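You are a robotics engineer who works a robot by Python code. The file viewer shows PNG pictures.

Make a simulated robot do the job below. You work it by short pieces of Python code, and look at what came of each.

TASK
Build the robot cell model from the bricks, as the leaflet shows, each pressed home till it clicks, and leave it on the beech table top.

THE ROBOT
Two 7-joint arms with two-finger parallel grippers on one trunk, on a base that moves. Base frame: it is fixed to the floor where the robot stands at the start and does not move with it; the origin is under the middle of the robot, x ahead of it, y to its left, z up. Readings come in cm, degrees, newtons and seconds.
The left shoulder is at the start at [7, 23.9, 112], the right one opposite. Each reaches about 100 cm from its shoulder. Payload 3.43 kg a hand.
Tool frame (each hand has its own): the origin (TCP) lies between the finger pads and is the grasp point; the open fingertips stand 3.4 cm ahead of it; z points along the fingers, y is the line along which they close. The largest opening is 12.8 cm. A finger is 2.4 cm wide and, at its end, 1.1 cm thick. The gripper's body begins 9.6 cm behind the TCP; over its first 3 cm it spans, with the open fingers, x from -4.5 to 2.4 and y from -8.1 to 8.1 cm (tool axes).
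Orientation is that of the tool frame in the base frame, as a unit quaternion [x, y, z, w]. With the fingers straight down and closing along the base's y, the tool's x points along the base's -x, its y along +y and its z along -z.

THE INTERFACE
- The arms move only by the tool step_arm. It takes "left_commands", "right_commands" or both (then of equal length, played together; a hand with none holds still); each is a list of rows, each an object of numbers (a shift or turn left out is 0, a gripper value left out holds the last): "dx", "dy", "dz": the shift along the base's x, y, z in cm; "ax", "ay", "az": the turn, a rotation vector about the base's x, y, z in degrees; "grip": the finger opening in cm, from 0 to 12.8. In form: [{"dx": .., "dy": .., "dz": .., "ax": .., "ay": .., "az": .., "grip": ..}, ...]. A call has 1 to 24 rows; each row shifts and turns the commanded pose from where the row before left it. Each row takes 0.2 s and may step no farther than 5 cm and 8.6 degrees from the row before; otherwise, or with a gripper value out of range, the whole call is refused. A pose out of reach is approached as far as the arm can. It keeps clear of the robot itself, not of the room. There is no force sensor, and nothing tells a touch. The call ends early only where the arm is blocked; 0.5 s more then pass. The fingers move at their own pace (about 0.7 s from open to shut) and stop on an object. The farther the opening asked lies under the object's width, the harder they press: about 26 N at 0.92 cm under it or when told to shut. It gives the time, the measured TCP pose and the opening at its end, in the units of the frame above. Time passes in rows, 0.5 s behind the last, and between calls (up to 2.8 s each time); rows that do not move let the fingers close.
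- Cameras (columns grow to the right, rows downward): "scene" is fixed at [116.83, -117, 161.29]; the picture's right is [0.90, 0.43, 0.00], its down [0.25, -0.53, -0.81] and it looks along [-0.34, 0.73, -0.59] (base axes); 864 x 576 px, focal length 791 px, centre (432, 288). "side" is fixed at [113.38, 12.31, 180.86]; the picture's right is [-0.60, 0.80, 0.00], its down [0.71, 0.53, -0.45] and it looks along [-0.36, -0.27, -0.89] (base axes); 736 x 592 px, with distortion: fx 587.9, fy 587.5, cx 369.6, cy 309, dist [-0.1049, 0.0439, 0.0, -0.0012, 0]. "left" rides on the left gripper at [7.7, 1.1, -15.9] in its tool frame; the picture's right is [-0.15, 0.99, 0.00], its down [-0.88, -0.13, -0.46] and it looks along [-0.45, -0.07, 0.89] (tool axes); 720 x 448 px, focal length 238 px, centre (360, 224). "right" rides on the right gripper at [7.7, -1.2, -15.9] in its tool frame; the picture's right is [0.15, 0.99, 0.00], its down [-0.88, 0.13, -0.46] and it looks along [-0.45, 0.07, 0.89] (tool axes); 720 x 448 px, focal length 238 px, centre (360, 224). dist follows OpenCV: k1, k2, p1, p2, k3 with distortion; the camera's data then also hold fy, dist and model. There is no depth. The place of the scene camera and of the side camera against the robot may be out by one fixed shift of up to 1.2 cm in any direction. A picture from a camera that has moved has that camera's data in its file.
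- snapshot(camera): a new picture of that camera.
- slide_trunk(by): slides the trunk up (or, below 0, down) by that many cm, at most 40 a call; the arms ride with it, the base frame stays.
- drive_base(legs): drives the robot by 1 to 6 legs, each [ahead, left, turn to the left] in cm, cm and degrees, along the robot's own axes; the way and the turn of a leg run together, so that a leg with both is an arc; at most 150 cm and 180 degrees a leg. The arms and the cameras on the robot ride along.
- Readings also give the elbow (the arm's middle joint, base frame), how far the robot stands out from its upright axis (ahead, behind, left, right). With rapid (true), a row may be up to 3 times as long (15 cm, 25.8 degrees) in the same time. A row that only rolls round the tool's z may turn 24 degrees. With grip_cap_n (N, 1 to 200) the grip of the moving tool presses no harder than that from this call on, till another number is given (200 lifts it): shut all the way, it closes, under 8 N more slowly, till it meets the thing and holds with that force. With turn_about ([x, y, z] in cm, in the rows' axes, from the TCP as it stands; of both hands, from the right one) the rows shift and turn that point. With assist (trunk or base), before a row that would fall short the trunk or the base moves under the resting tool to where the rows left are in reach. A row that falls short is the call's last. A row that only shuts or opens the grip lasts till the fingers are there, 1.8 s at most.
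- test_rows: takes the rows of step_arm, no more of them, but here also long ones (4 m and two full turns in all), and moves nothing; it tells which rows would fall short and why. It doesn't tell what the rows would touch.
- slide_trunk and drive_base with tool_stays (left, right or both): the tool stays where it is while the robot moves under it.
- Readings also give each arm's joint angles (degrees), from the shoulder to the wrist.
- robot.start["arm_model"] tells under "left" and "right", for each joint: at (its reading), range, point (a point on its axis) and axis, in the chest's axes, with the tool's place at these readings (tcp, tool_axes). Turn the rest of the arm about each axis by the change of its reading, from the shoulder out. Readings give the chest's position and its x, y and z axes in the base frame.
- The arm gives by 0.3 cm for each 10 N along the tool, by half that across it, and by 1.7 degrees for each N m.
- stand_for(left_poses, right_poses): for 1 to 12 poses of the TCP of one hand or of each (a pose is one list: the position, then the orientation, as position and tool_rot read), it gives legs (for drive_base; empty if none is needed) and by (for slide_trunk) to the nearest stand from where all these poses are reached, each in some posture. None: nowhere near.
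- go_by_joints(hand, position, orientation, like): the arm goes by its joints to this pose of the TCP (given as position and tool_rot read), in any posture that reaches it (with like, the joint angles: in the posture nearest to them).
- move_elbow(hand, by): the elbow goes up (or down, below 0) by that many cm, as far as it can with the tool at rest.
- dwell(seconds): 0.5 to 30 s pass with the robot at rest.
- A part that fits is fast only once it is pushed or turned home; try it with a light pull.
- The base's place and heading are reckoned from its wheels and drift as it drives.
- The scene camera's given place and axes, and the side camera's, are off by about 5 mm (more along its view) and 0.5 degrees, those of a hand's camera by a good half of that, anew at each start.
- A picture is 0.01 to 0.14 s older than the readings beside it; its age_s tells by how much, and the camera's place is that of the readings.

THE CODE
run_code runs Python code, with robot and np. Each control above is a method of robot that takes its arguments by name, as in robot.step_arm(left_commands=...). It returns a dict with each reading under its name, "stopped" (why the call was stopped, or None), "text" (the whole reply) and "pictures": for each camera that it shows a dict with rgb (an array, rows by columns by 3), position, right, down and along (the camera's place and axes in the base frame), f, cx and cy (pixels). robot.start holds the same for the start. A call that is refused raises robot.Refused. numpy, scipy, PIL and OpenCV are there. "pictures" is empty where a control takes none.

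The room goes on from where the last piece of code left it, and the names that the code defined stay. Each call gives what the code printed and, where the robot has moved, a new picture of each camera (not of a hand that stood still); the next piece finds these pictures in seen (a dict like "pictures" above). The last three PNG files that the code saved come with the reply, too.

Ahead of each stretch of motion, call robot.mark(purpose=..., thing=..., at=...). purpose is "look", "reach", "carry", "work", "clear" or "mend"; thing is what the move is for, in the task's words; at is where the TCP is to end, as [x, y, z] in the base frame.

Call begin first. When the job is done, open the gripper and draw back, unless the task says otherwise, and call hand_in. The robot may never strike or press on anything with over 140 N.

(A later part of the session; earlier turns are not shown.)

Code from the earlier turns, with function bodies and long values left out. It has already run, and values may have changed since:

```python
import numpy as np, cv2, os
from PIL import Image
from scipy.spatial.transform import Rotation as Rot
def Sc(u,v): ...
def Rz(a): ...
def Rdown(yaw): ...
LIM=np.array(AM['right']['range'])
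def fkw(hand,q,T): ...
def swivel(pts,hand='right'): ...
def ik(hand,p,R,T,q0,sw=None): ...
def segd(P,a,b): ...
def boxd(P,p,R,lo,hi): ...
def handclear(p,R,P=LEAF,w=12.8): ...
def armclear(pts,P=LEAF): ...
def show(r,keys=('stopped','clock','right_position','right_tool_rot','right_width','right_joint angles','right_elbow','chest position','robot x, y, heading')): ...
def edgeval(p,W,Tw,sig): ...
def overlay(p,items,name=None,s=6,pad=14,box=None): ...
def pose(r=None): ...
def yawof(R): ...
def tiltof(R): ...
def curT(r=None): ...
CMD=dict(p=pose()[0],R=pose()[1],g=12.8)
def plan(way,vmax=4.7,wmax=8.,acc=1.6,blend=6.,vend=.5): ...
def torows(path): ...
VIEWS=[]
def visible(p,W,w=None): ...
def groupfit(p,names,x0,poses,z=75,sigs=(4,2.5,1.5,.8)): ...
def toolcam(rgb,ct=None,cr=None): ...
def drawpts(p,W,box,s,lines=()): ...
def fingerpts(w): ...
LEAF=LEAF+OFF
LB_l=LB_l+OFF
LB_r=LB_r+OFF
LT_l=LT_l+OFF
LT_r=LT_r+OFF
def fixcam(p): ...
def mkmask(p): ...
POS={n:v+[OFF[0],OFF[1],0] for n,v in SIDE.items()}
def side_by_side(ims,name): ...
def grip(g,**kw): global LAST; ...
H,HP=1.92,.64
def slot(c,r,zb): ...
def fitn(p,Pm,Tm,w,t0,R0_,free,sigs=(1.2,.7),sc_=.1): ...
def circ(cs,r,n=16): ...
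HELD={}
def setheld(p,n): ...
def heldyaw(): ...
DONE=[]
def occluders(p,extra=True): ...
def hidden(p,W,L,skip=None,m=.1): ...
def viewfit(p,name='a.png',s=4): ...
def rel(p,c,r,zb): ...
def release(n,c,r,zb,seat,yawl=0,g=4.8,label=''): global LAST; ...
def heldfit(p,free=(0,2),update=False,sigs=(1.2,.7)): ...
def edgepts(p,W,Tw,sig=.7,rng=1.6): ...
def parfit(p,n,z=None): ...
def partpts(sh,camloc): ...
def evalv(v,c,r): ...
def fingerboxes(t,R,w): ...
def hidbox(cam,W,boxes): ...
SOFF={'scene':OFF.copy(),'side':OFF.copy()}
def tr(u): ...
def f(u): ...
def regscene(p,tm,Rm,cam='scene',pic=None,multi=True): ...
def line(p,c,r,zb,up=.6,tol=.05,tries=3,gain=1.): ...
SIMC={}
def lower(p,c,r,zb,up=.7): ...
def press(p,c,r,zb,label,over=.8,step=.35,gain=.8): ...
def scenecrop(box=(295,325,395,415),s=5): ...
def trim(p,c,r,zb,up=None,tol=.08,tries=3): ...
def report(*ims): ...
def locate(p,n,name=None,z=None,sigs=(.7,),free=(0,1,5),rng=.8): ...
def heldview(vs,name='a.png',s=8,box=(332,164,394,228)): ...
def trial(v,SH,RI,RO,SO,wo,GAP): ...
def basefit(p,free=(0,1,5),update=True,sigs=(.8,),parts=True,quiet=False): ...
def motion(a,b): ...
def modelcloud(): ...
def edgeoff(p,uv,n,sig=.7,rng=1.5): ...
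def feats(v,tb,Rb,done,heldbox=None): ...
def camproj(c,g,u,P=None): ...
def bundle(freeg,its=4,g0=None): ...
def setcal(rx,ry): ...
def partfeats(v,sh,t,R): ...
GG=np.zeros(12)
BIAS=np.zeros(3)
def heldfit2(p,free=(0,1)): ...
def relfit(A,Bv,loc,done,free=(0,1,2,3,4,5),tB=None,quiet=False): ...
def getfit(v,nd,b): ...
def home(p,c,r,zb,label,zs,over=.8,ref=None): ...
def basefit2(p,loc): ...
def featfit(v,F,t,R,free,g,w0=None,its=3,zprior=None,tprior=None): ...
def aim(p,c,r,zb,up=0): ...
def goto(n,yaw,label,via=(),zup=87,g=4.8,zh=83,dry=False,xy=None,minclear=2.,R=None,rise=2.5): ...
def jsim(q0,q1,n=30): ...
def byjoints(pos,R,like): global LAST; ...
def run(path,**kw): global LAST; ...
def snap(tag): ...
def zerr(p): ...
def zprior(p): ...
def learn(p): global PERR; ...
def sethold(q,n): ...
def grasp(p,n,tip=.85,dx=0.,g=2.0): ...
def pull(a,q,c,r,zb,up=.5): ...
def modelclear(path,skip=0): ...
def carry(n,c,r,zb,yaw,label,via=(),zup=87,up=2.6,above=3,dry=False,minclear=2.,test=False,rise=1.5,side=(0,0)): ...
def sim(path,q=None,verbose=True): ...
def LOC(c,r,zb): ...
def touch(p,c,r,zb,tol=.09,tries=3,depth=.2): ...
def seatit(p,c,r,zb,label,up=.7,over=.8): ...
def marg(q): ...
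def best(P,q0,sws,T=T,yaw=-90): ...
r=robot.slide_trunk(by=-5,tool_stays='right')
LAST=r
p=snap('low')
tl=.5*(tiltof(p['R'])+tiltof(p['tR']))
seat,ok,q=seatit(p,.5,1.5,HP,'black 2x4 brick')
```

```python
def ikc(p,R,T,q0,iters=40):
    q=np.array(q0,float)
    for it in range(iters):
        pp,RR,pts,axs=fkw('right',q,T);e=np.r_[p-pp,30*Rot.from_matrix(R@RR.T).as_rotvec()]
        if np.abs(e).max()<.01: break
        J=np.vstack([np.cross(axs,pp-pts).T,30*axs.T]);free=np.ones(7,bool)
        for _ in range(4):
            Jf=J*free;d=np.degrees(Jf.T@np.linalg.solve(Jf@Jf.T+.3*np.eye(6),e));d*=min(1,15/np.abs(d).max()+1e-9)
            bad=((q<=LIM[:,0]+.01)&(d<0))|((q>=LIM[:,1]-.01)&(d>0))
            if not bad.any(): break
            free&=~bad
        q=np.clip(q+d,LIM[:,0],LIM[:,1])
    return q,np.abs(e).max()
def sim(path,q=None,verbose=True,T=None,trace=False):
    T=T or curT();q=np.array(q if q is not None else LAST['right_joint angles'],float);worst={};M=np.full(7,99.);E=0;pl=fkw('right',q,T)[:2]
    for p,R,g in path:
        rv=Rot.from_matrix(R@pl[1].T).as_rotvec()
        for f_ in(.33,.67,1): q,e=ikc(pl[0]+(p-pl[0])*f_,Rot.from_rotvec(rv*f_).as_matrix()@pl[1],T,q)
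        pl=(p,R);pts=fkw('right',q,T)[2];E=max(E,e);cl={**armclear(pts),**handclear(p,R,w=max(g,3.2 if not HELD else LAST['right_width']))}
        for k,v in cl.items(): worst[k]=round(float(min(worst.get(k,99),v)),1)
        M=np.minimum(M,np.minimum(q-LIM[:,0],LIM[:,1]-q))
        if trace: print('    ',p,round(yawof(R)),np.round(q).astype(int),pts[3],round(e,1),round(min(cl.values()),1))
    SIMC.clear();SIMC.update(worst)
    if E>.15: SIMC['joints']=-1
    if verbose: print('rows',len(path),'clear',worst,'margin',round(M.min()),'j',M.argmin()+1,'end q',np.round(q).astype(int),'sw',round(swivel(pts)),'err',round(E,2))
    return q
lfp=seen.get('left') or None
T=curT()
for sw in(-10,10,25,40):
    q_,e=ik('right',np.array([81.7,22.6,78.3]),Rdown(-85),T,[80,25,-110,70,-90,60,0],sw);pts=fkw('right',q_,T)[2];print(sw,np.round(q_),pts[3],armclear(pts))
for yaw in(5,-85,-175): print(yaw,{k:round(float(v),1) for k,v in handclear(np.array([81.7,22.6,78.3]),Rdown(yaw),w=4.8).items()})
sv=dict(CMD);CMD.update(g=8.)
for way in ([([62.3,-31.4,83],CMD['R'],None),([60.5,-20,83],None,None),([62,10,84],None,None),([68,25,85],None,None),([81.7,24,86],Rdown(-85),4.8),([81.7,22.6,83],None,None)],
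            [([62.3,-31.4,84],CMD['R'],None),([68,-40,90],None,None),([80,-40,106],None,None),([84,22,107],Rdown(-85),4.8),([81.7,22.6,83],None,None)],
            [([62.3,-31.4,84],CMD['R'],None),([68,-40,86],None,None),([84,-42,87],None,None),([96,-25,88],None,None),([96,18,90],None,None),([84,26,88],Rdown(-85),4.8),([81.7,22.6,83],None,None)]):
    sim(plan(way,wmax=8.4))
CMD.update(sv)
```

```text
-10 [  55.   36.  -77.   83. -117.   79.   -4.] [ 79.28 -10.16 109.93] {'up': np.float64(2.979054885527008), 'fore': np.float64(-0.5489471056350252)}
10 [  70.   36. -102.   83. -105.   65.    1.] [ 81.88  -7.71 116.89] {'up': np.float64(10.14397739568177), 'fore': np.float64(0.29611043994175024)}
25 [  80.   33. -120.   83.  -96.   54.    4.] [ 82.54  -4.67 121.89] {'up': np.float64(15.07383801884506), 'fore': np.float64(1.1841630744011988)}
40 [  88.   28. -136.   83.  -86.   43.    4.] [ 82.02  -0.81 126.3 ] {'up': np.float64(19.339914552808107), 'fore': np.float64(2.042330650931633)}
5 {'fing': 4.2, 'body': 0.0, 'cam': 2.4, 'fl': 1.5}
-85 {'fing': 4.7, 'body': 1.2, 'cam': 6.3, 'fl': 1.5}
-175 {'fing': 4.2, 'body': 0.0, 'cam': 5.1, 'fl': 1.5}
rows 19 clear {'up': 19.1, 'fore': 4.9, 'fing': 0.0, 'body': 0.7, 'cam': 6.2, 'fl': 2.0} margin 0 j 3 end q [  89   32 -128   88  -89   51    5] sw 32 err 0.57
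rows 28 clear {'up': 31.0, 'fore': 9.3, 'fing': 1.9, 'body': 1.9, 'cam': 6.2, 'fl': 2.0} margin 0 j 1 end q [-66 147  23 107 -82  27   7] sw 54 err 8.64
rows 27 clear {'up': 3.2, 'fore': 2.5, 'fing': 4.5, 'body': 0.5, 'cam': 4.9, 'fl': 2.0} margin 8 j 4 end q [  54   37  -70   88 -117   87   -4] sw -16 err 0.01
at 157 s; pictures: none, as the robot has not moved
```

```python
lp=robot.snapshot(camera='left')['pictures']['left'];sp=dict(robot.snapshot(camera='side')['pictures']['side']);cp=dict(robot.snapshot(camera='scene')['pictures']['scene'])
sp['position']=sp['position']+np.array([.68,-1.05,-.9]);cp['position']=cp['position']+SOFF['scene']
E=np.array([LT_l+(LB_l-LT_l)*t for t in np.linspace(0,1,16)]+[LT_l+(LT_r-LT_l)*t for t in np.linspace(0,1,22)]+[LT_r+(LB_r-LT_r)*t for t in np.linspace(0,1,16)])
side_by_side([drawpts(lp,E,(0,0,240,140),3),drawpts(sp,E,(460,350,560,450),4),drawpts(cp,E,(510,100,610,200),4)],'a.png')
pts=fkw('right',LAST['right_joint angles'],curT())[2];t_,R_=pose()
def ring(c,r,p): d=c-p['position'];d/=np.linalg.norm(d);a=np.cross(d,[0,0,1]);a/=np.linalg.norm(a);b=np.cross(d,a);return np.array([c+r*(a*np.cos(x)+b*np.sin(x)) for x in np.linspace(0,6.28,30)])
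ims=[]
for p_,box in((cp,(260,90,430,360)),(sp,(250,50,420,260))):
    W=np.vstack([ring(pts[5]+(pts[3]-pts[5])*f_,4.5,p_) for f_ in(0,.3)]+[ring(t_+R_@[0,0,-17],4.5,p_)]);ims.append(drawpts(p_,W,box,3))
side_by_side(ims,'b.png')
```

```text
at 157 s; pictures: a.png, b.png
```

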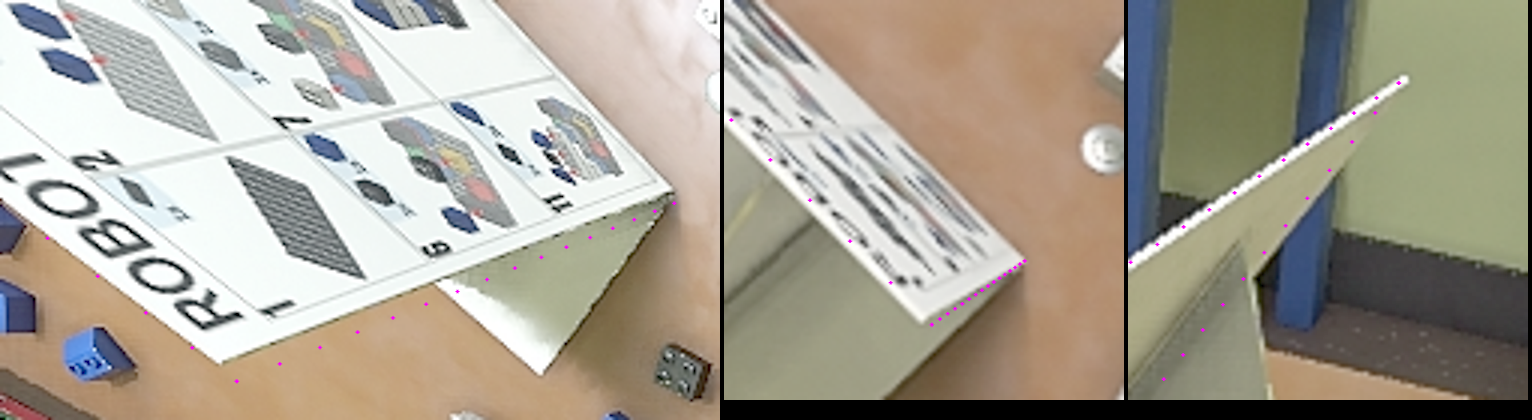

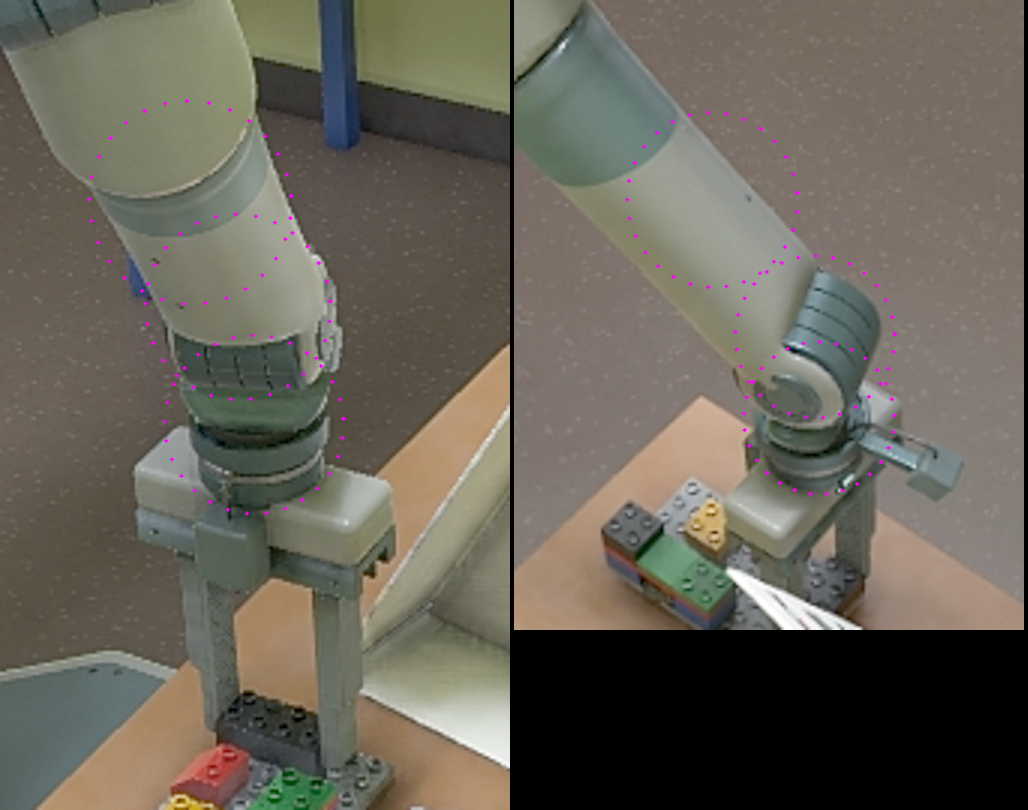

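```python
def armclear(pts):
    return dict(up=min(segd(LEAF,pts[1],pts[3])-6.0,segd(LEAF,pts[3],pts[4])-6.0),fore=segd(LEAF,pts[4],pts[5])-4.3)
def handclear(p,R,w=12.8):
    P=LEAF
    return dict(fing=min(boxd(P,p,R,[-1.2,-w/2-1.1,0],[1.2,w/2+1.1,3.4]),boxd(P,p,R,[-1.2,-w/2-1.8,-9.6],[1.2,w/2+1.8,0])),body=boxd(P,p,R,[-4.5,-7.2,-14.7],[2.7,7.2,-9.6]),cam=boxd(P,p,R,[0,-3,-19.5],[10,1,-15]),fl=segd(P,p+R@[0,0,-16],p+R@[0,0,-23.6])-4.3)
def tryway(way,start=None,q=None,T=None,trace=False):
    sv=dict(CMD)
    if start: CMD.update(p=np.array(start[0],float),R=start[1],g=start[2])
    path=plan(way,wmax=8.4);CMD.update(sv);return sim(path,q=q,T=T,trace=trace)
st=([62.3,-31.4,78.8],Rdown(-90),8.)
for x0,zf in((58,82.5),(59.5,82.5),(59.5,81)):
    print('front',x0,zf)
    q1=tryway([([62.3,-31.4,82.5],Rdown(-90),8.),([x0,-24,zf],None,4.8),([x0+.5,-12,zf],None,None),([63,10,83],None,None),([68,24,84],None,None),([81.7,24,86],Rdown(-85),4.8),([81.7,22.6,83],None,None)],st)
    q2=tryway([([81.7,22.6,78.3],None,None)],([81.7,22.6,83],Rdown(-85),4.8),q1)
    q3=tryway([([81.7,23,83],Rdown(-85),None),([68,24,84],None,None),([63,10,83],None,None),([x0+.5,-12,zf],None,None),([x0-1,-26,84],None,None),([58,-38,85],None,None),([62.3,-41.2,85],Rdown(-90),None),([62.3,-41.2,80],None,None)],([81.7,22.6,78.3],Rdown(-85),2),q2)
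print('behind')
q1=tryway([([62.3,-31.4,84],Rdown(-90),8.),([68,-40,86],None,None),([84,-42,87],None,None),([96,-25,88],None,None),([96,18,90],None,None),([84,26,88],Rdown(-85),4.8),([81.7,22.6,83],None,None)],st)
q2=tryway([([81.7,22.6,78.3],None,None)],([81.7,22.6,83],Rdown(-85),4.8),q1)
```

```text
front 58 82.5
rows 19 clear {'up': 10.0, 'fore': 6.5, 'fing': 0.4, 'body': 2.4, 'cam': 8.3, 'fl': 4.2} margin 0 j 3 end q [  90   32 -131   88  -88   50    5] sw 34 err 1.22
rows 3 clear {'up': 11.6, 'fore': 3.3, 'fing': 5.2, 'body': 2.3, 'cam': 7.6, 'fl': 3.5} margin 16 j 3 end q [  85   30 -131   83  -89   47    4] sw 35 err 0.0
rows 22 clear {'up': 10.1, 'fore': 4.4, 'fing': 2.5, 'body': 2.6, 'cam': 7.9, 'fl': 3.8} margin 0 j 3 end q [  64  114 -140  124 -145   28   -7] sw 70 err 1.65
front 59.5 82.5
rows 19 clear {'up': 10.7, 'fore': 6.4, 'fing': 0.0, 'body': 2.1, 'cam': 8.3, 'fl': 4.2} margin 0 j 3 end q [  89   33 -128   88  -90   52    5] sw 31 err 0.62
rows 3 clear {'up': 11.0, 'fore': 3.1, 'fing': 5.2, 'body': 2.3, 'cam': 7.6, 'fl': 3.5} margin 19 j 3 end q [  84   31 -128   83  -91   49    4] sw 32 err 0.0
rows 22 clear {'up': 10.9, 'fore': 4.2, 'fing': 1.3, 'body': 2.6, 'cam': 7.9, 'fl': 3.8} margin 0 j 3 end q [  65  115 -141  124 -143   28   -9] sw 69 err 1.04
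front 59.5 81
rows 19 clear {'up': 7.6, 'fore': 5.7, 'fing': 0.0, 'body': 1.9, 'cam': 8.3, 'fl': 4.2} margin 0 j 4 end q [  79   37 -110   88  -99   63    4] sw 17 err 0.01
rows 3 clear {'up': 7.6, 'fore': 2.0, 'fing': 5.2, 'body': 2.3, 'cam': 7.6, 'fl': 3.5} margin 36 j 3 end q [  75   35 -111   83 -100   60    3] sw 18 err 0.0
rows 22 clear {'up': 7.7, 'fore': 3.2, 'fing': 1.0, 'body': 2.6, 'cam': 7.9, 'fl': 3.8} margin 0 j 3 end q [  65  114 -140  124 -144   28   -8] sw 69 err 0.72
behind
rows 27 clear {'up': 2.0, 'fore': 3.2, 'fing': 4.6, 'body': 1.4, 'cam': 4.4, 'fl': 4.2} margin 8 j 4 end q [  55   37  -70   88 -117   86   -4] sw -16 err 0.01
rows 3 clear {'up': -0.9, 'fore': -0.0, 'fing': 5.2, 'body': 2.3, 'cam': 7.6, 'fl': 3.5} margin 30 j 6 end q [  52   35  -71   83 -120   82   -6] sw -15 err 0.0
at 157 s; pictures: none, as the robot has not moved
```

```python
def shiftT(dz,dx=0,dy=0): c,R=curT();return (c+[dx,dy,dz],R)
qn=np.array(LAST['right_joint angles'])
for dz in(0,2,4):
  Tt=shiftT(dz);qs=ikc(np.array([62.3,-31.4,78.8]),Rdown(-90),Tt,qn)[0]
  for x0,zf in((61,82.),(62,83.)):
    print('trunk',dz,'front',x0,zf)
    q1=tryway([([62.3,-31.4,81.5],Rdown(-90),8.),([60,-29,82.5],Rdown(-60),4.8),([x0-1,-22,zf],Rdown(-25),None),([x0+1,-10,zf],Rdown(-15),None),([65,10,83],Rdown(-15),None),([69,25,84],Rdown(-50),None),([81.7,24,86],Rdown(-85),4.8),([81.7,22.6,83],None,None)],st,qs,Tt)
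    q2=tryway([([81.7,22.6,78.3],None,None)],([81.7,22.6,83],Rdown(-85),4.8),q1,Tt)
    q3=tryway([([81.7,23.5,83],Rdown(-85),None),([69,25,84],Rdown(-50),None),([65,10,83],Rdown(-15),None),([x0+1,-10,zf],None,None),([x0-1,-22,zf+.5],None,None),([61,-32,84],None,None),([62.3,-41.2,85],Rdown(0),None),([62.3,-41.2,79.8],None,None)],([81.7,22.6,78.3],Rdown(-85),2),q2,Tt)
```

```text
trunk 0 front 61 82.0
rows 28 clear {'up': 7.0, 'fore': 4.6, 'fing': 0.2, 'body': 2.3, 'cam': 8.3, 'fl': 4.2} margin 0 j 4 end q [  68   39  -92   88 -107   74    1] sw 2 err 0.01
rows 3 clear {'up': 3.8, 'fore': 1.0, 'fing': 5.2, 'body': 2.3, 'cam': 7.6, 'fl': 3.5} margin 42 j 6 end q [  65   37  -93   83 -109   70    0] sw 3 err 0.0
rows 24 clear {'up': 4.8, 'fore': 2.2, 'fing': 1.9, 'body': 2.8, 'cam': 8.1, 'fl': 4.0} margin 0 j 4 end q [  55  110 -136  124 -154   25  -84] sw 76 err 0.11
trunk 0 front 62 83.0
rows 28 clear {'up': 7.0, 'fore': 4.6, 'fing': 0.0, 'body': 2.2, 'cam': 8.3, 'fl': 4.2} margin 0 j 4 end q [  68   39  -92   88 -107   74    1] sw 2 err 0.04
rows 3 clear {'up': 3.7, 'fore': 1.0, 'fing': 5.2, 'body': 2.3, 'cam': 7.6, 'fl': 3.5} margin 42 j 6 end q [  64   37  -93   83 -109   70    0] sw 3 err 0.0
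rows 24 clear {'up': 4.8, 'fore': 2.2, 'fing': 1.8, 'body': 2.8, 'cam': 8.1, 'fl': 4.0} margin 0 j 4 end q [  62  112 -139  124 -148   27  -93] sw 72 err 0.18
trunk 2 front 61 82.0
rows 28 clear {'up': 8.7, 'fore': 5.1, 'fing': 0.2, 'body': 2.3, 'cam': 8.3, 'fl': 4.2} margin 2 j 5 end q [  70   38  -98   86 -105   69    2] sw 7 err 0.01
rows 3 clear {'up': 5.5, 'fore': 1.5, 'fing': 5.2, 'body': 2.3, 'cam': 7.6, 'fl': 3.5} margin 47 j 6 end q [  66   36  -99   81 -107   65    0] sw 8 err 0.0
rows 24 clear {'up': 6.6, 'fore': 2.8, 'fing': 1.9, 'body': 2.8, 'cam': 8.1, 'fl': 4.0} margin 2 j 4 end q [  57  106 -140  121 -160   24  -77] sw 80 err 0.01
trunk 2 front 62 83.0
rows 28 clear {'up': 8.3, 'fore': 5.0, 'fing': 0.0, 'body': 2.2, 'cam': 8.3, 'fl': 4.2} margin 3 j 4 end q [  69   38  -96   86 -106   70    1] sw 5 err 0.01
rows 3 clear {'up': 5.0, 'fore': 1.4, 'fing': 5.2, 'body': 2.3, 'cam': 7.6, 'fl': 3.5} margin 46 j 6 end q [  65   36  -97   81 -108   66   -1] sw 6 err 0.0
rows 24 clear {'up': 6.1, 'fore': 2.6, 'fing': 1.8, 'body': 2.8, 'cam': 8.1, 'fl': 4.0} margin 2 j 4 end q [  56  106 -140  121 -161   23  -76] sw 80 err 0.01
trunk 4 front 61 82.0
rows 28 clear {'up': 11.8, 'fore': 6.1, 'fing': 0.2, 'body': 2.3, 'cam': 8.3, 'fl': 4.2} margin 0 j 5 end q [  78   34 -116   84  -98   57    3] sw 22 err 0.12
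rows 3 clear {'up': 9.4, 'fore': 2.7, 'fing': 5.2, 'body': 2.3, 'cam': 7.6, 'fl': 3.5} margin 31 j 3 end q [  74   32 -116   78  -98   54    2] sw 23 err 0.0
rows 24 clear {'up': 10.6, 'fore': 3.9, 'fing': 1.9, 'body': 2.8, 'cam': 8.1, 'fl': 4.0} margin 0 j 3 end q [  62  104 -147  119 -164   23  -72] sw 82 err 0.02
trunk 4 front 62 83.0
rows 28 clear {'up': 11.3, 'fore': 5.8, 'fing': 0.0, 'body': 2.2, 'cam': 8.3, 'fl': 4.2} margin 0 j 5 end q [  74   36 -108   84 -102   62    2] sw 15 err 0.01
rows 3 clear {'up': 7.8, 'fore': 2.2, 'fing': 5.2, 'body': 2.3, 'cam': 7.6, 'fl': 3.5} margin 39 j 3 end q [  70   33 -108   78 -103   59    0] sw 15 err 0.0
rows 24 clear {'up': 8.9, 'fore': 3.5, 'fing': 1.8, 'body': 2.8, 'cam': 8.1, 'fl': 4.0} margin 0 j 3 end q [  62  104 -147  119 -164   23  -72] sw 82 err 0.02
at 157 s; pictures: none, as the robot has not moved
```

```python
import io,contextlib
def leg(way,start,q,T):
    with contextlib.redirect_stdout(io.StringIO()) as f: q=tryway(way,start,q,T)
    s=f.getvalue();err=float(s.split('err')[-1]);m=int(s.split('margin')[1].split()[0]);j=s.split(' j ')[1][0]
    return q,f"{min(v for k,v in SIMC.items() if k!='joints'):.1f}/{m}j{j}"+(f'!{err}' if err>.1 else '')
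LT_,RT_=(62.3,-31.6),(62.3,-41.2)
def front(z,back=False,y=-15):
    w=[([58.5,-24,z],Rdown(y),None),([59,-12,z-1],None,None),([62,10,z-1],Rdown(y),None)];return w[::-1] if back else w
def seq(T,q,verbose=False):
    out=[];cur=([*LT_,80.8],Rdown(0),4.8)
    def go(name,way):
        nonlocal q,cur
        q,s=leg(way,cur,q,T);out.append(f'{name}:{s}');Rl=[w[1] for w in way if w[1] is not None][-1];cur=(way[-1][0],Rl,4.8)
        if verbose: print(name,s,np.round(q).astype(int),round(swivel(fkw('right',q,T)[2])))
    up=lambda z:([cur[0][0],cur[0][1],z],cur[1],None)
    to=lambda xy,z,yaw,zt:[([*xy,zt],Rdown(yaw),None),([*xy,z],None,None)]
    go('blk2',[up(84)]+front(84)+[([68,25,84],Rdown(-50),None)]+to((81.7,22.6),78.3,-85,85))
    go('>R2',[up(84),([68,25,84],Rdown(-50),None)]+front(85,True)+to(RT_,80,0,86))
    go('grey',[up(86)]+to((88.4,-45.4),78.3,-31,86));go('>R3',[up(87)]+to(RT_,81.9,0,87.5))
    go('w2',[up(87)]+front(86)[:2]+to((58.7,17),78.3,-3,85));go('>L3',[up(85)]+front(86,True)[1:]+to(LT_,81.9,0,87))
    go('blue2',[up(87.5),([70,-40,88],None,None),([86,-42,87],None,None)]+to((102.4,-23.7),78.3,-18,86));go('>R4',[up(86),([86,-42,88],None,None)]+to(RT_,83.8,0,89))
    go('w1',[up(89),([84,-43,89],None,None),([96,-25,89],None,None)]+to((97,10.5),78.3,-83,88));go('>L4',[up(88),([96,-25,89],None,None),([84,-43,90],None,None),([68,-41,90],Rdown(0),None)]+to(LT_,83.8,0,89))
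    go('beam',[up(88)]+front(88)+to((67.8,25.6),78.3,-2,86));go('>B',[up(86)]+front(89,True)+to((62.3,-36.4),85.7,-90,90))
    return out
def standT(x,y,hd,z):
    c,R=curT();Rr=Rz(hd-44.4);return (np.array([x,y,0])+Rr@(c-[20.06,-2.86,0])*[1,1,0]+[0,0,z],Rr@R)
for stn in[(13,-2.9,44.4,131),(13,-8,44.4,131),(14,-8,38,130),(13,-8,44.4,134),(15,-12,40,129)]:
    T1=standT(*stn);q_=qn.copy()
    T0=curT()
    for f_ in np.linspace(0,1,8): q_=ikc(np.array([*LT_,82.]),Rdown(0),standT(*(np.array([20.06,-2.86,44.4,129.7])*(1-f_)+f_*np.array(stn))),q_)[0]
    print(stn,np.round(q_).astype(int),' '.join(seq(T1,q_)))
```

```text
(13, -2.9, 44.4, 131) [  33  101 -103  127 -139   33  -84] blk2:1.7/5j4 >R2:2.5/4j4 grey:8.7/24j5 >R3:8.7/10j1 w2:4.1/0j1!11.4 >L3:2.4/0j1!10.02 blue2:2.8/0j1!8.81 >R4:7.4/0j1!8.73 w1:5.1/0j1!12.21 >L4:2.8/0j1!11.0 beam:3.0/0j1!11.93 >B:3.6/0j1!11.96
(13, -8, 44.4, 131) [  37   97 -101  130 -138   42  -81] blk2:1.8/5j4 >R2:2.5/3j4 grey:8.7/20j4 >R3:8.7/18j4 w2:4.1/2j4 >L3:2.4/2j4 blue2:2.8/11j4 >R4:7.4/17j4 w1:2.7/17j4 >L4:2.8/9j4 beam:3.0/0j4 >B:3.6/0j4!0.32
(14, -8, 38, 130) [  40   93  -96  131 -132   50  -88] blk2:1.8/4j4 >R2:2.5/3j4 grey:8.7/17j4 >R3:8.7/16j4 w2:4.1/2j4 >L3:2.4/2j4 blue2:2.8/9j4 >R4:7.4/14j4 w1:3.1/15j4 >L4:2.8/8j4 beam:3.0/0j4 >B:3.6/0j3!0.42
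(13, -8, 44.4, 134) [  38   93 -104  126 -142   40  -78] blk2:1.8/9j4 >R2:2.5/7j4 grey:8.7/19j5 >R3:8.7/20j5 w2:4.1/6j4 >L3:2.4/6j4 blue2:2.8/14j4 >R4:7.4/20j4 w1:4.1/16j4 >L4:2.8/12j4 beam:3.0/4j4 >B:3.6/2j4
(15, -12, 40, 129) [  42   91  -96  136 -134   55  -81] blk2:1.8/2j4 >R2:2.5/0j4 grey:8.7/12j4 >R3:8.7/11j4 w2:4.1/0j4!0.36 >L3:2.4/0j4!0.28 blue2:2.8/5j4 >R4:7.4/9j4 w1:5.1/9j4 >L4:2.8/2j3 beam:3.0/0j3!0.95 >B:3.6/0j3!1.39
at 157 s; pictures: none, as the robot has not moved
```

```python
release('blk24',.5,1.5,HP,seat,yawl=90,g=7.6,label='black 2x4 brick')
POS['blue3']=np.array([108.25,-22.45,1.])
p=goto('blue3',1.,'third blue 2x2 brick',zup=84.5,zh=82.5,g=4.3,via=[[67,-41,86,-88],[86,-42,86]],minclear=1.5)
side_by_side([locate(p,'blue3'),locate(p,'bs1'),scenecrop((280,310,400,420),4)],'a.png')
```

```text
released blk24 7.67 None
rows 18 clear {'up': 12.9, 'fore': 9.8, 'fing': 4.6, 'body': 2.8, 'cam': 5.0, 'fl': 6.7} margin 7 j 4 end q [  44   69  -61   54  -94   69 -155] sw 7 err 0.01
clear of model 3.1
t163.3 pos [108.44 -22.47  82.51] err [ 0.19 -0.02  0.01] yaw 1.0 w 4.3 q [  41   70  -57   56  -96   70 -154] sw 6
   h_blue3 cam-cmd [0.18 0.06 0.15] tilt [ 0.02 -0.13]
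blue3 at [108.25 -22.34   2.92] moved [0.   0.11 1.92] scores [9.3, 6.4, 6.0]
bs1 at [ 108.22  -16.   -125.68] moved [-0.02  0.14 -0.19] scores [10.2, 10.2, 7.2]
at 163 s; pictures: scene, right, side, a.png
```

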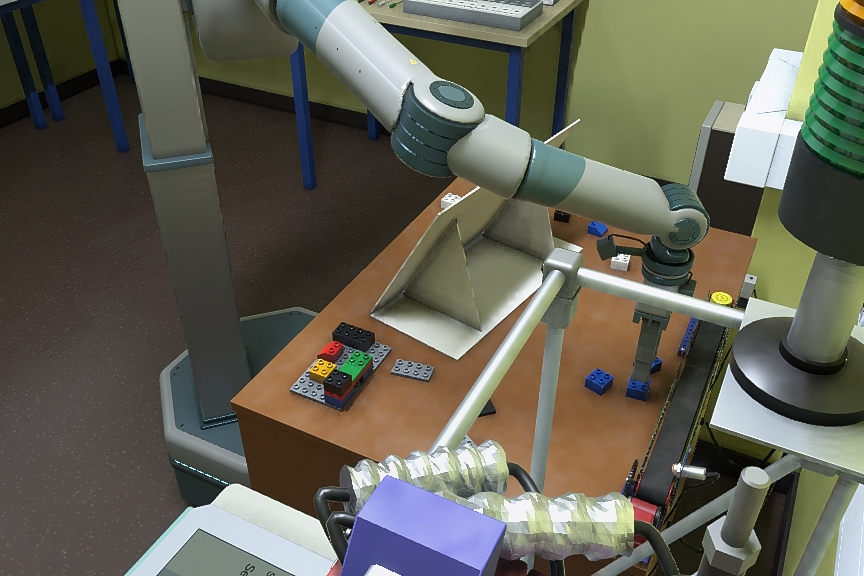

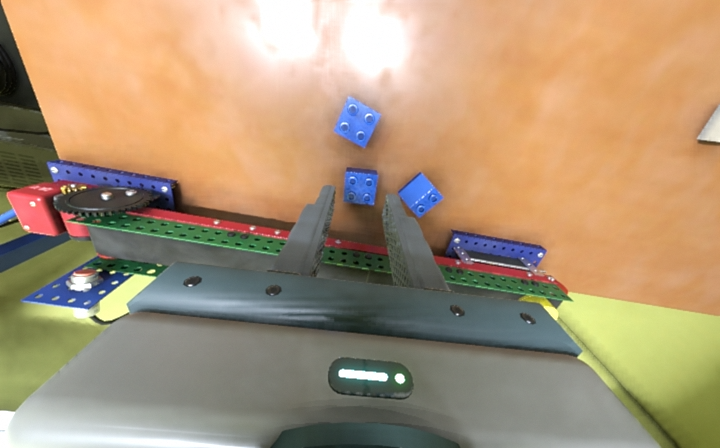

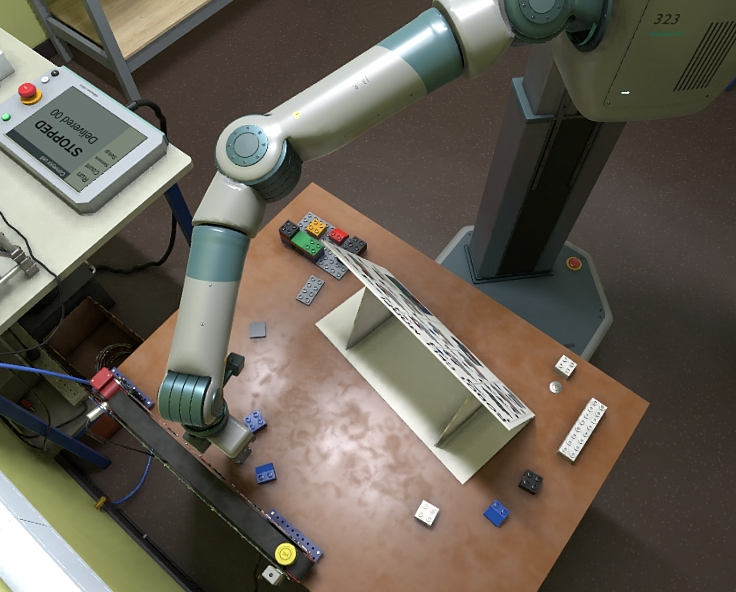

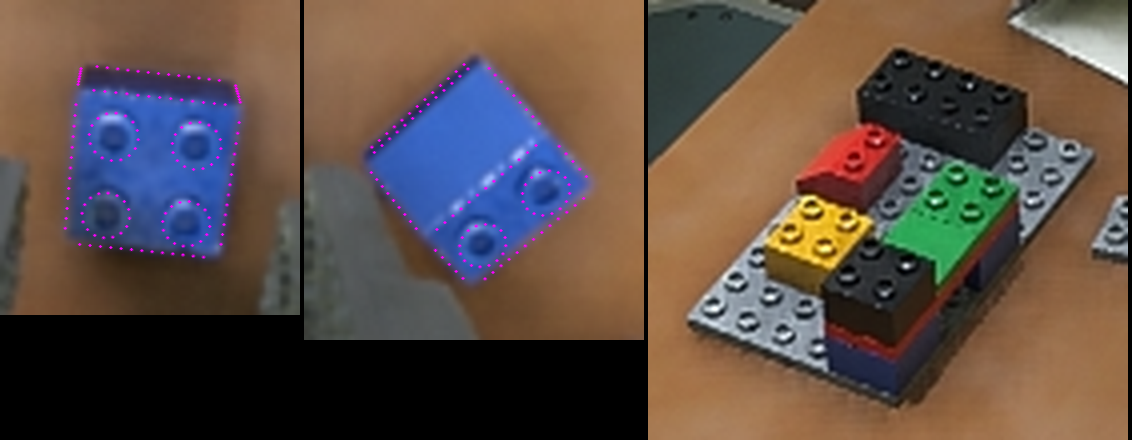

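```python
q,im=grasp(p,'blue3',tip=.8)
assert 2.8<LAST['right_width']<3.25
Z2=HP+H
p=carry('blue3',.5,1.5,Z2,0,'third blue 2x2 brick',via=[[86,-42,86.5],[69,-41,86.5]],zup=84,above=2.6,minclear=1.5)
report(im,scenecrop((300,310,400,400)))
```

```text
t164.8 pos [108.14 -22.31  78.09] err [0.07 0.09 0.02] yaw 2.6 w 3.05 q [  40   66  -57   50  -95   67 -159] sw 6
   held_blue3 cam-cmd [ 0.05 -0.02  0.15] tilt [ 0.43 -0.11]
blue3 at [108.33 -22.41   2.55] moved [ 0.08 -0.08 -0.37] scores [8.2, 8.2, 8.2]
held [-0.26 -0.    4.11] yaw in hand 0.07 seen 0.18
rows 17 clear {'up': 10.7, 'fore': 11.5, 'fing': 4.2, 'body': 3.9, 'cam': 11.1, 'fl': 8.2} margin 5 j 4 end q [  45  105 -120  137 -155   39  -74] sw 69 err 0.01
clear of model 2.2
t169.4 pos [ 62.17 -31.65  83.19] err [ 0.04  0.05 -0.05] yaw 0.1 w 3.05 q [  48  106 -122  138 -152   39  -77] sw 67
   hov_blue3 cam-cmd [ 0.07 -0.07  0.09] tilt [0.43 0.  ]
   in hand [-0.24  0.01  4.11] moved [0.02 0.01 0.  ] 0.48
   model [ 64.11 -37.96  74.05] 89.89 lean [ 0.71 -0.13] rms 0.46 | part against seat [-0.13 -0.2   2.58] yaw off 0.34
at 169 s; pictures: scene, right, side, a.png
```

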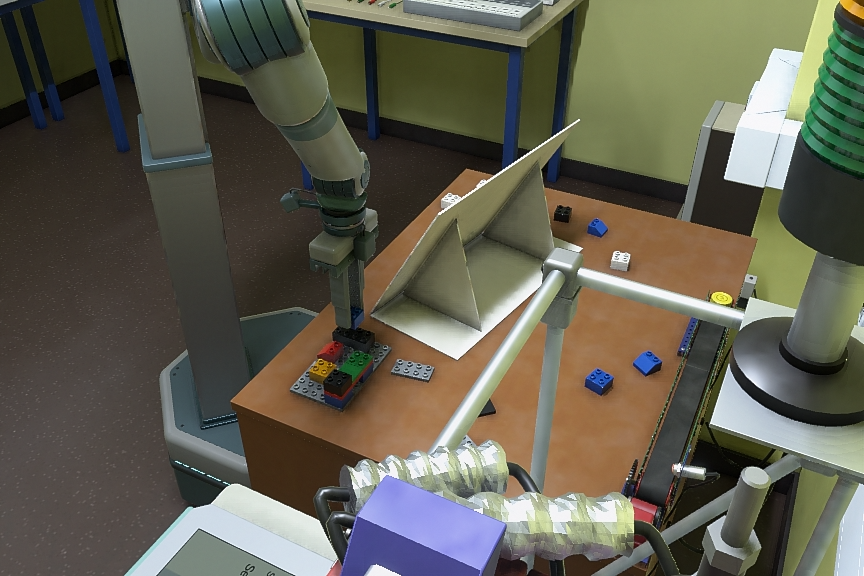

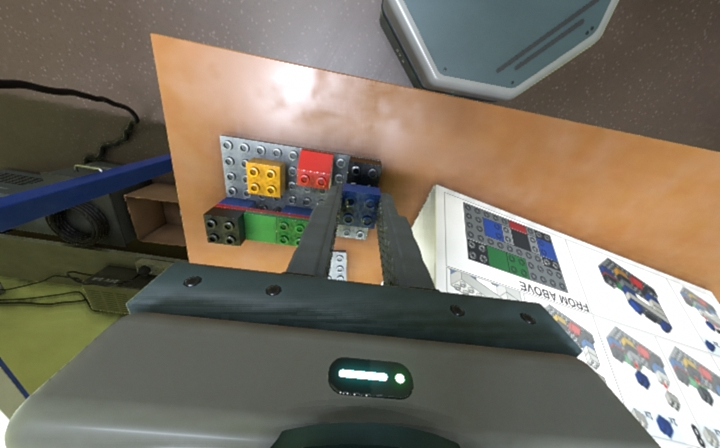

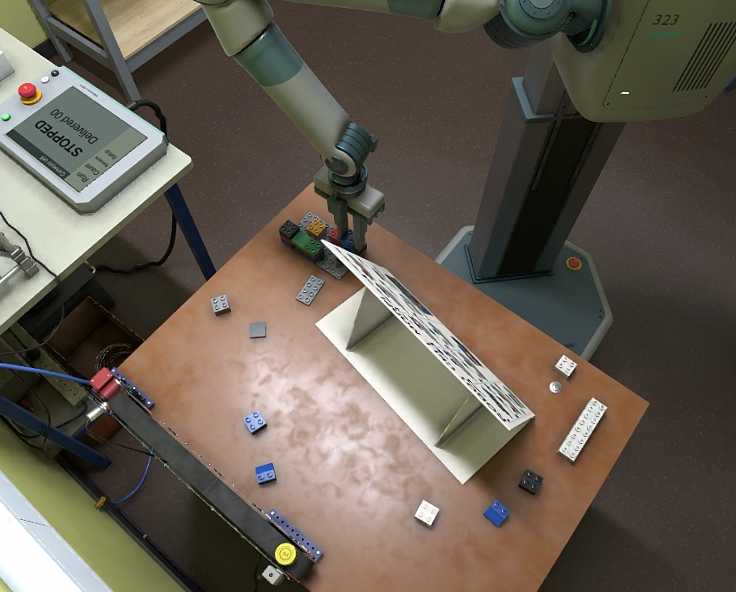

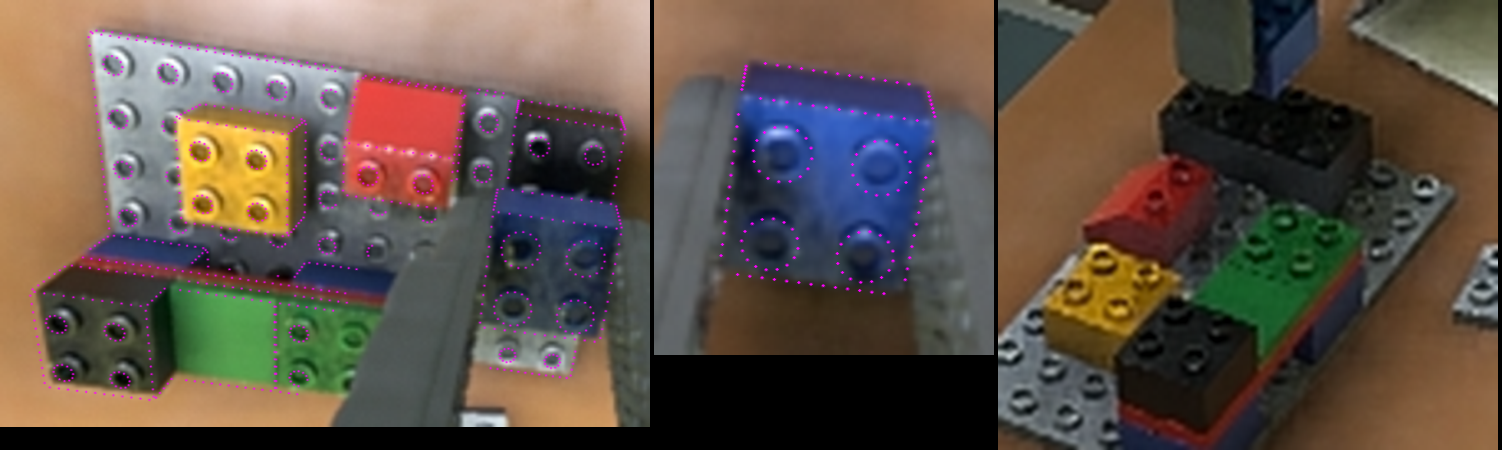

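```python
seat,ok,q=seatit(p,.5,1.5,Z2,'third blue 2x2 brick'); print(seat,ok); report(scenecrop((300,310,400,400)))
```

```text
t170.4 pos [ 62.34 -31.48  81.22] err [ 0.08  0.01 -0.14] yaw -0.3 w 3.05 q [  49  104 -125  135 -156   39  -72] sw 69
   low cam-cmd [ 0.18 -0.06  0.14] tilt [ 0.01 -0.16]
   model [ 64.23 -38.02  74.12] 89.79 lean [ 0.78 -0.17] rms 0.46 | part against seat [0.   0.08 0.67] yaw off -0.07
t171.2 pos [ 62.28 -31.38  81.1 ] err [0.02 0.16 0.21] yaw -0.3 w 3.05 q [  50  103 -125  135 -156   39  -72] sw 69
   touch cam-cmd [0.12 0.04 0.39] tilt [ 0.06 -0.14]
   model [ 64.17 -38.02  74.07] 89.73 lean [1.18 0.72] rms 0.39 | part against seat [-0.02  0.09  0.6 ] yaw off -0.1
   low touch model lean [-0.13  1.09] z -0.02 seat in tool [-0.25 -0.08  4.78] -> [-0.26 -0.08  4.75] rms 0.15
   in contact, off by [-0.01  0.08  0.64]
t172.3 pos [ 62.28 -31.2   81.08] err [0.02 0.34 1.19] yaw -0.2 w 3.08 q [  50  103 -126  135 -157   39  -71] sw 70
   press cam-cmd [-0.07  0.13  1.14] tilt [-0.35  0.15]
   model [ 64.05 -38.05  74.11] 89.85 lean [0.68 2.01] rms 0.39 | part against seat [-0.03  0.14  0.47] yaw off -0.12
   low press model lean [-0.66  2.44] z 0.04 seat in tool [-0.25 -0.08  4.78] -> [-0.26 -0.13  4.61] rms 0.14
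   in hand [-0.23 -0.06  4.11] moved [ 0.02 -0.06  0.  ] 0.59
   gap 0.5 slip sign -0.02
[ 62.26 -31.54  80.69] False
at 172 s; pictures: scene, right, side, a.png
```

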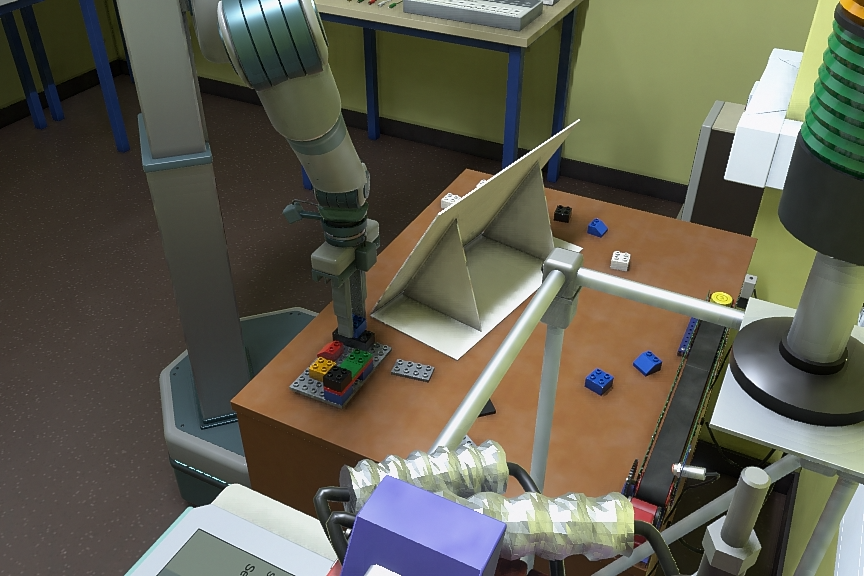

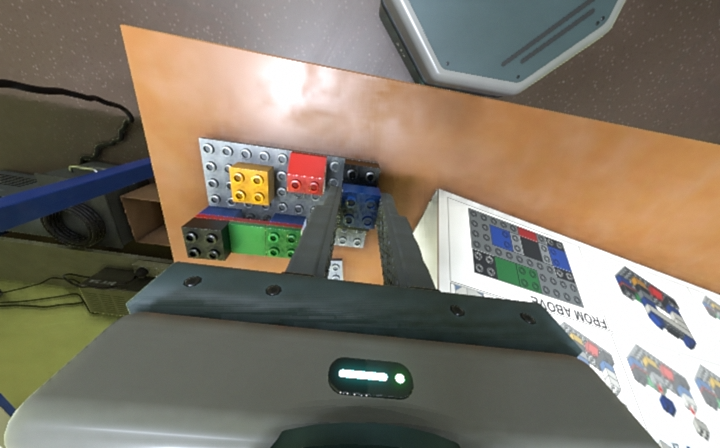

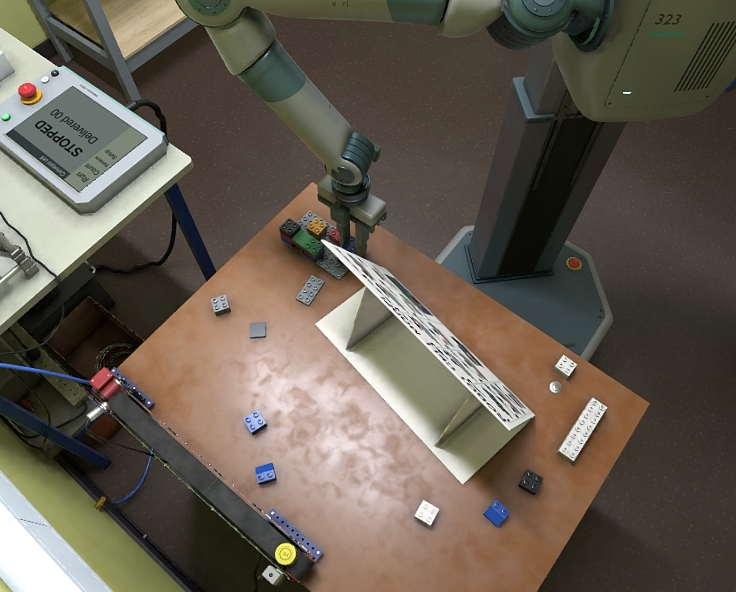

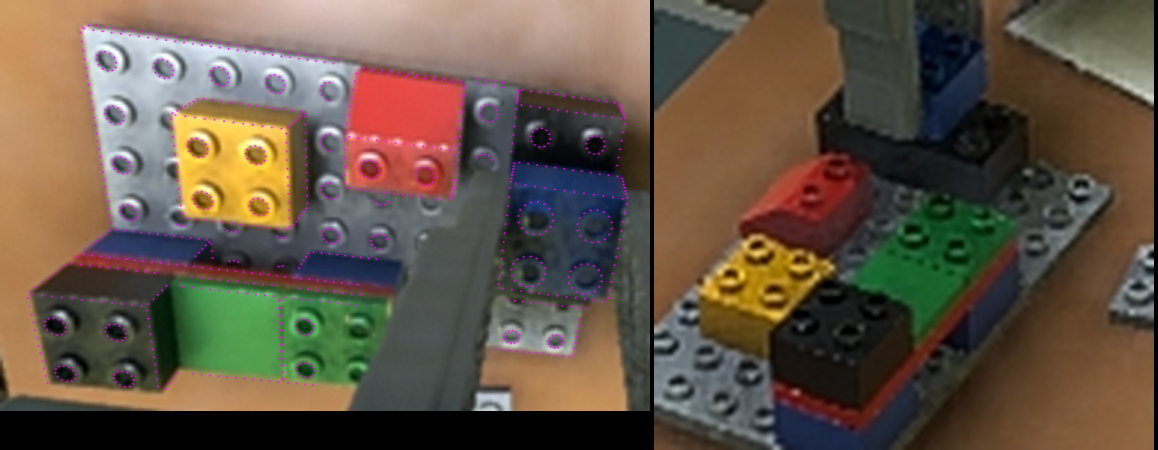

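```python
import inspect
ims=[]
for v in VIEWS[-4:]:
    a=np.asarray(v['rgb'])[140:260,310:420].astype(float)
    a=(255*(a/255)**.5).astype(np.uint8)
    ims.append(cv2.resize(a,None,fx=4,fy=4,interpolation=cv2.INTER_CUBIC))
Image.fromarray(np.hstack(ims)).save('z1.png')
a=np.asarray(seen['scene']['rgb'])[295:375,310:400].astype(float);a=(255*(a/255)**.55).astype(np.uint8)
Image.fromarray(cv2.resize(a,None,fx=10,fy=10,interpolation=cv2.INTER_CUBIC)).save('z2.png')
```

```text
at 172 s; pictures: z1.png, z2.png
```

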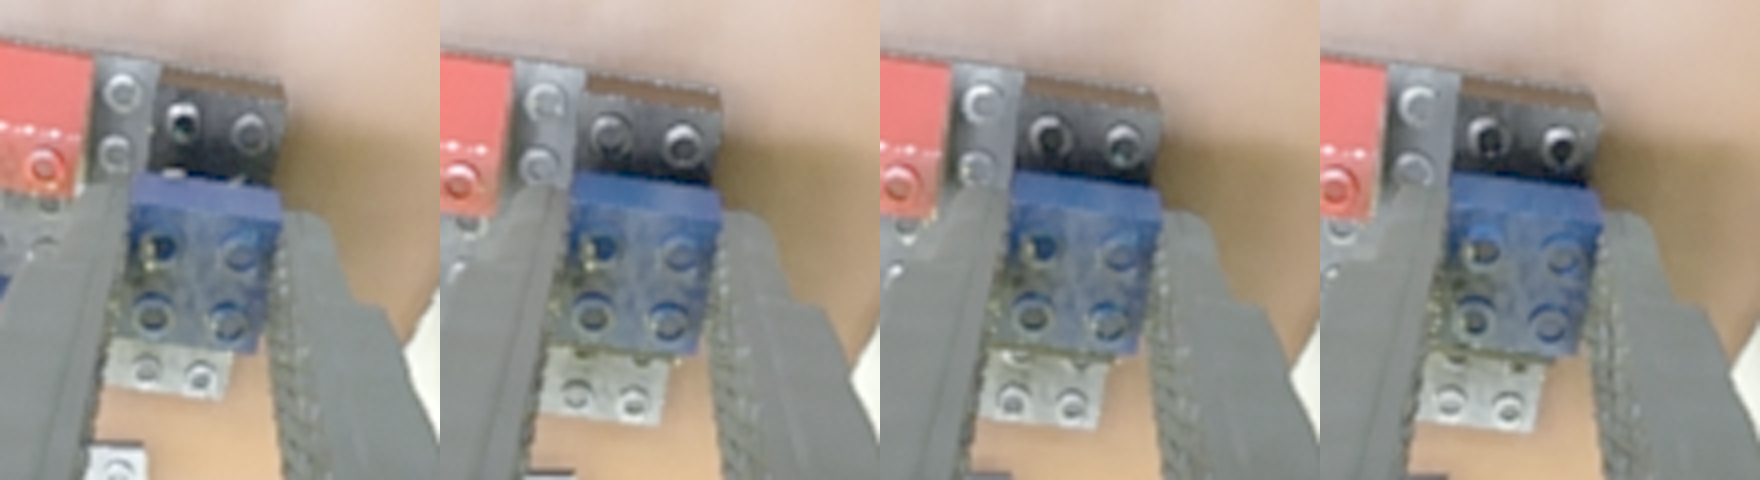

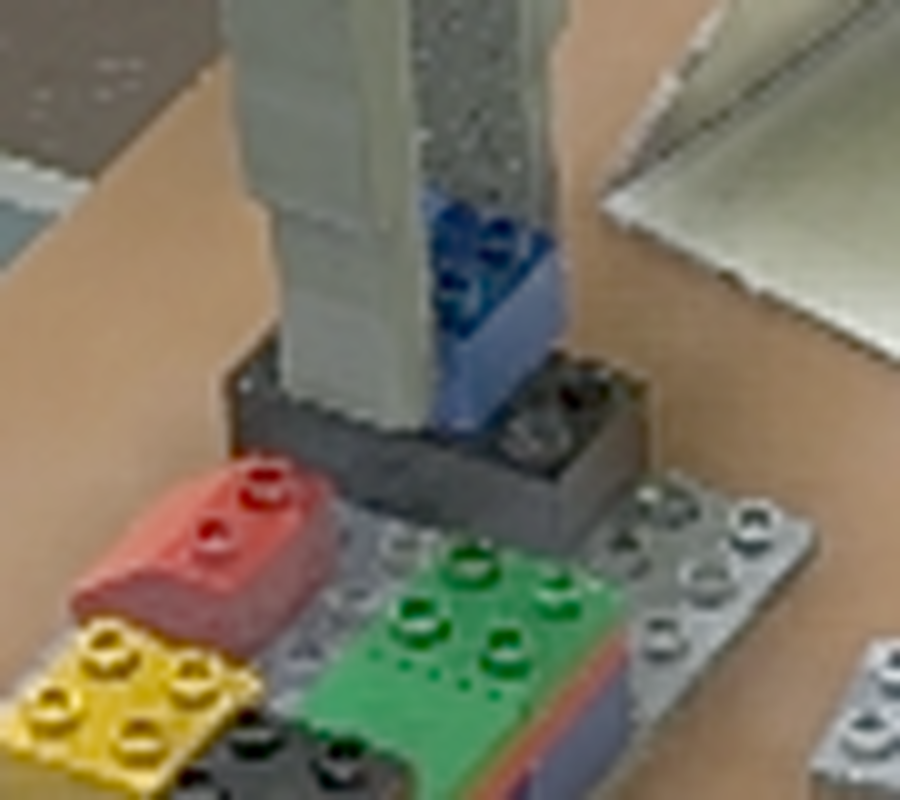

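```python
for v in VIEWS[-5:]:
    print(v['tag']);heldfit2(v,(0,1));heldfit2(v,(0,1,2,5))
print(GG)
```

```text
held_blue3
   in hand [-0.25 -0.01  4.11] moved [-0. -0. -0.] 0.3
   in hand [-0.21 -0.01  3.99] moved [ 0.05 -0.01 -0.12] 0.28 turn 0.05
hov_blue3
   in hand [-0.24  0.01  4.11] moved [0.01 0.02 0.  ] 0.48
   in hand [-0.32  0.01  4.27] moved [-0.07  0.01  0.16] 0.44 turn 0.61
low
   in hand [-0.24  0.01  4.11] moved [0.01 0.01 0.  ] 0.46
   in hand [-0.06 -0.01  3.68] moved [ 0.19 -0.01 -0.43] 0.39 turn 0.31
touch
   in hand [-0.23  0.02  4.11] moved [0.02 0.02 0.  ] 0.46
   in hand [-0.09 -0.    3.77] moved [ 0.17 -0.   -0.34] 0.39 turn 0.23
press
   in hand [-0.23 -0.06  4.11] moved [ 0.02 -0.06  0.  ] 0.59
   in hand [-0.06 -0.01  3.61] moved [ 0.19 -0.   -0.5 ] 0.47 turn 1.26
[ 0.    0.    0.    0.    0.    0.   -0.06  0.   -0.04 -0.03  0.   -0.15]
at 172 s; pictures: none, as the robot has not moved
```

```python
G0=.38
def camtool(p): return p['R'].T@(p['position']-p['t'])
def touch(p,c,r,zb,tol=.07,tries=3,depth=.2):
    ref=p;a,R=aim(p,c,r,zb);zs=a[2];g=CMD['g'];z0=CMD['p'][2]
    xy=CMD['p'][:2]+.7*(a[:2]-CMD['p'][:2]);path=[(np.r_[xy,z],R,g) for z in np.linspace(z0-.12,zs+depth,3)]
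    for i in range(tries):
        run(path);p=snap('touch');aim(p,c,r,zb);t,Rm,sB=relfit(ref,p,LOC(c,r,zb),DONE)
        e=(sB[2]-HELD['t'][2])-G0                      # in contact the gap is the stud height
        ry=HELD['t']-camtool(p);ry/=ry[2];ry[1]=0
        if e>0 or i>0: HELD['t']=HELD['t']+e*ry;zs+=e
        else: HELD['t']=HELD['t']+.5*e*ry;zs+=.5*e
        d=p['R']@(HELD['t']-sB)-BIAS;p['dt']=d;print('   in contact, off by',d,'z corr',round(e,2))
        if np.hypot(*d[:2])<tol or i==tries-1: break
        xy=CMD['p'][:2]-.85*d[:2]
        path=[(np.r_[CMD['p'][:2],zs+.55],R,g),(np.r_[xy,zs+.6],R,g),(np.r_[xy,zs+.5],R,g),(np.r_[xy,zs+.36],R,g),(np.r_[xy,zs+depth],R,g)]
    viewfit(p);return p,zs,ref
HELD['t']=HELD['t']+.22*np.array([-.397,0,1]);zs=80.69+.22
robot.mark(purpose='mend',thing='third blue 2x2 brick',at=[62.3,-31.6,81.0])
xy0=CMD['p'][:2].copy();xy=xy0+[-.08,-.11];R=CMD['R'];g=CMD['g']
run([(np.r_[xy0,zs],R,g),(np.r_[xy0,zs+.6],R,g),(np.r_[xy,zs+.68],R,g)])
p=snap('low');th=heldfit2(p,(0,1));heldfit2(p,(0,1,5));aim(p,.5,1.5,Z2);viewfit(p);report()
```

```text
t173.5 pos [ 62.18 -31.61  81.69] err [0.   0.04 0.1 ] yaw -0.5 w 3.08 q [  49  104 -124  136 -156   39  -73] sw 69
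   low cam-cmd [-0.01  0.03  0.21] tilt [ 0.06 -0.24]
   in hand [-0.28 -0.05  4.33] moved [ 0.06 -0.05 -0.  ] 0.47
   in hand [-0.3  -0.01  4.33] moved [ 0.04 -0.01 -0.  ] 0.57 turn -2.18
   model [ 64.15 -37.94  74.06] 89.64 lean [ 0.83 -0.22] rms 0.46 | part against seat [-0.12 -0.07  0.8 ] yaw off -0.01
at 173 s; pictures: scene, right, side, a.png
```

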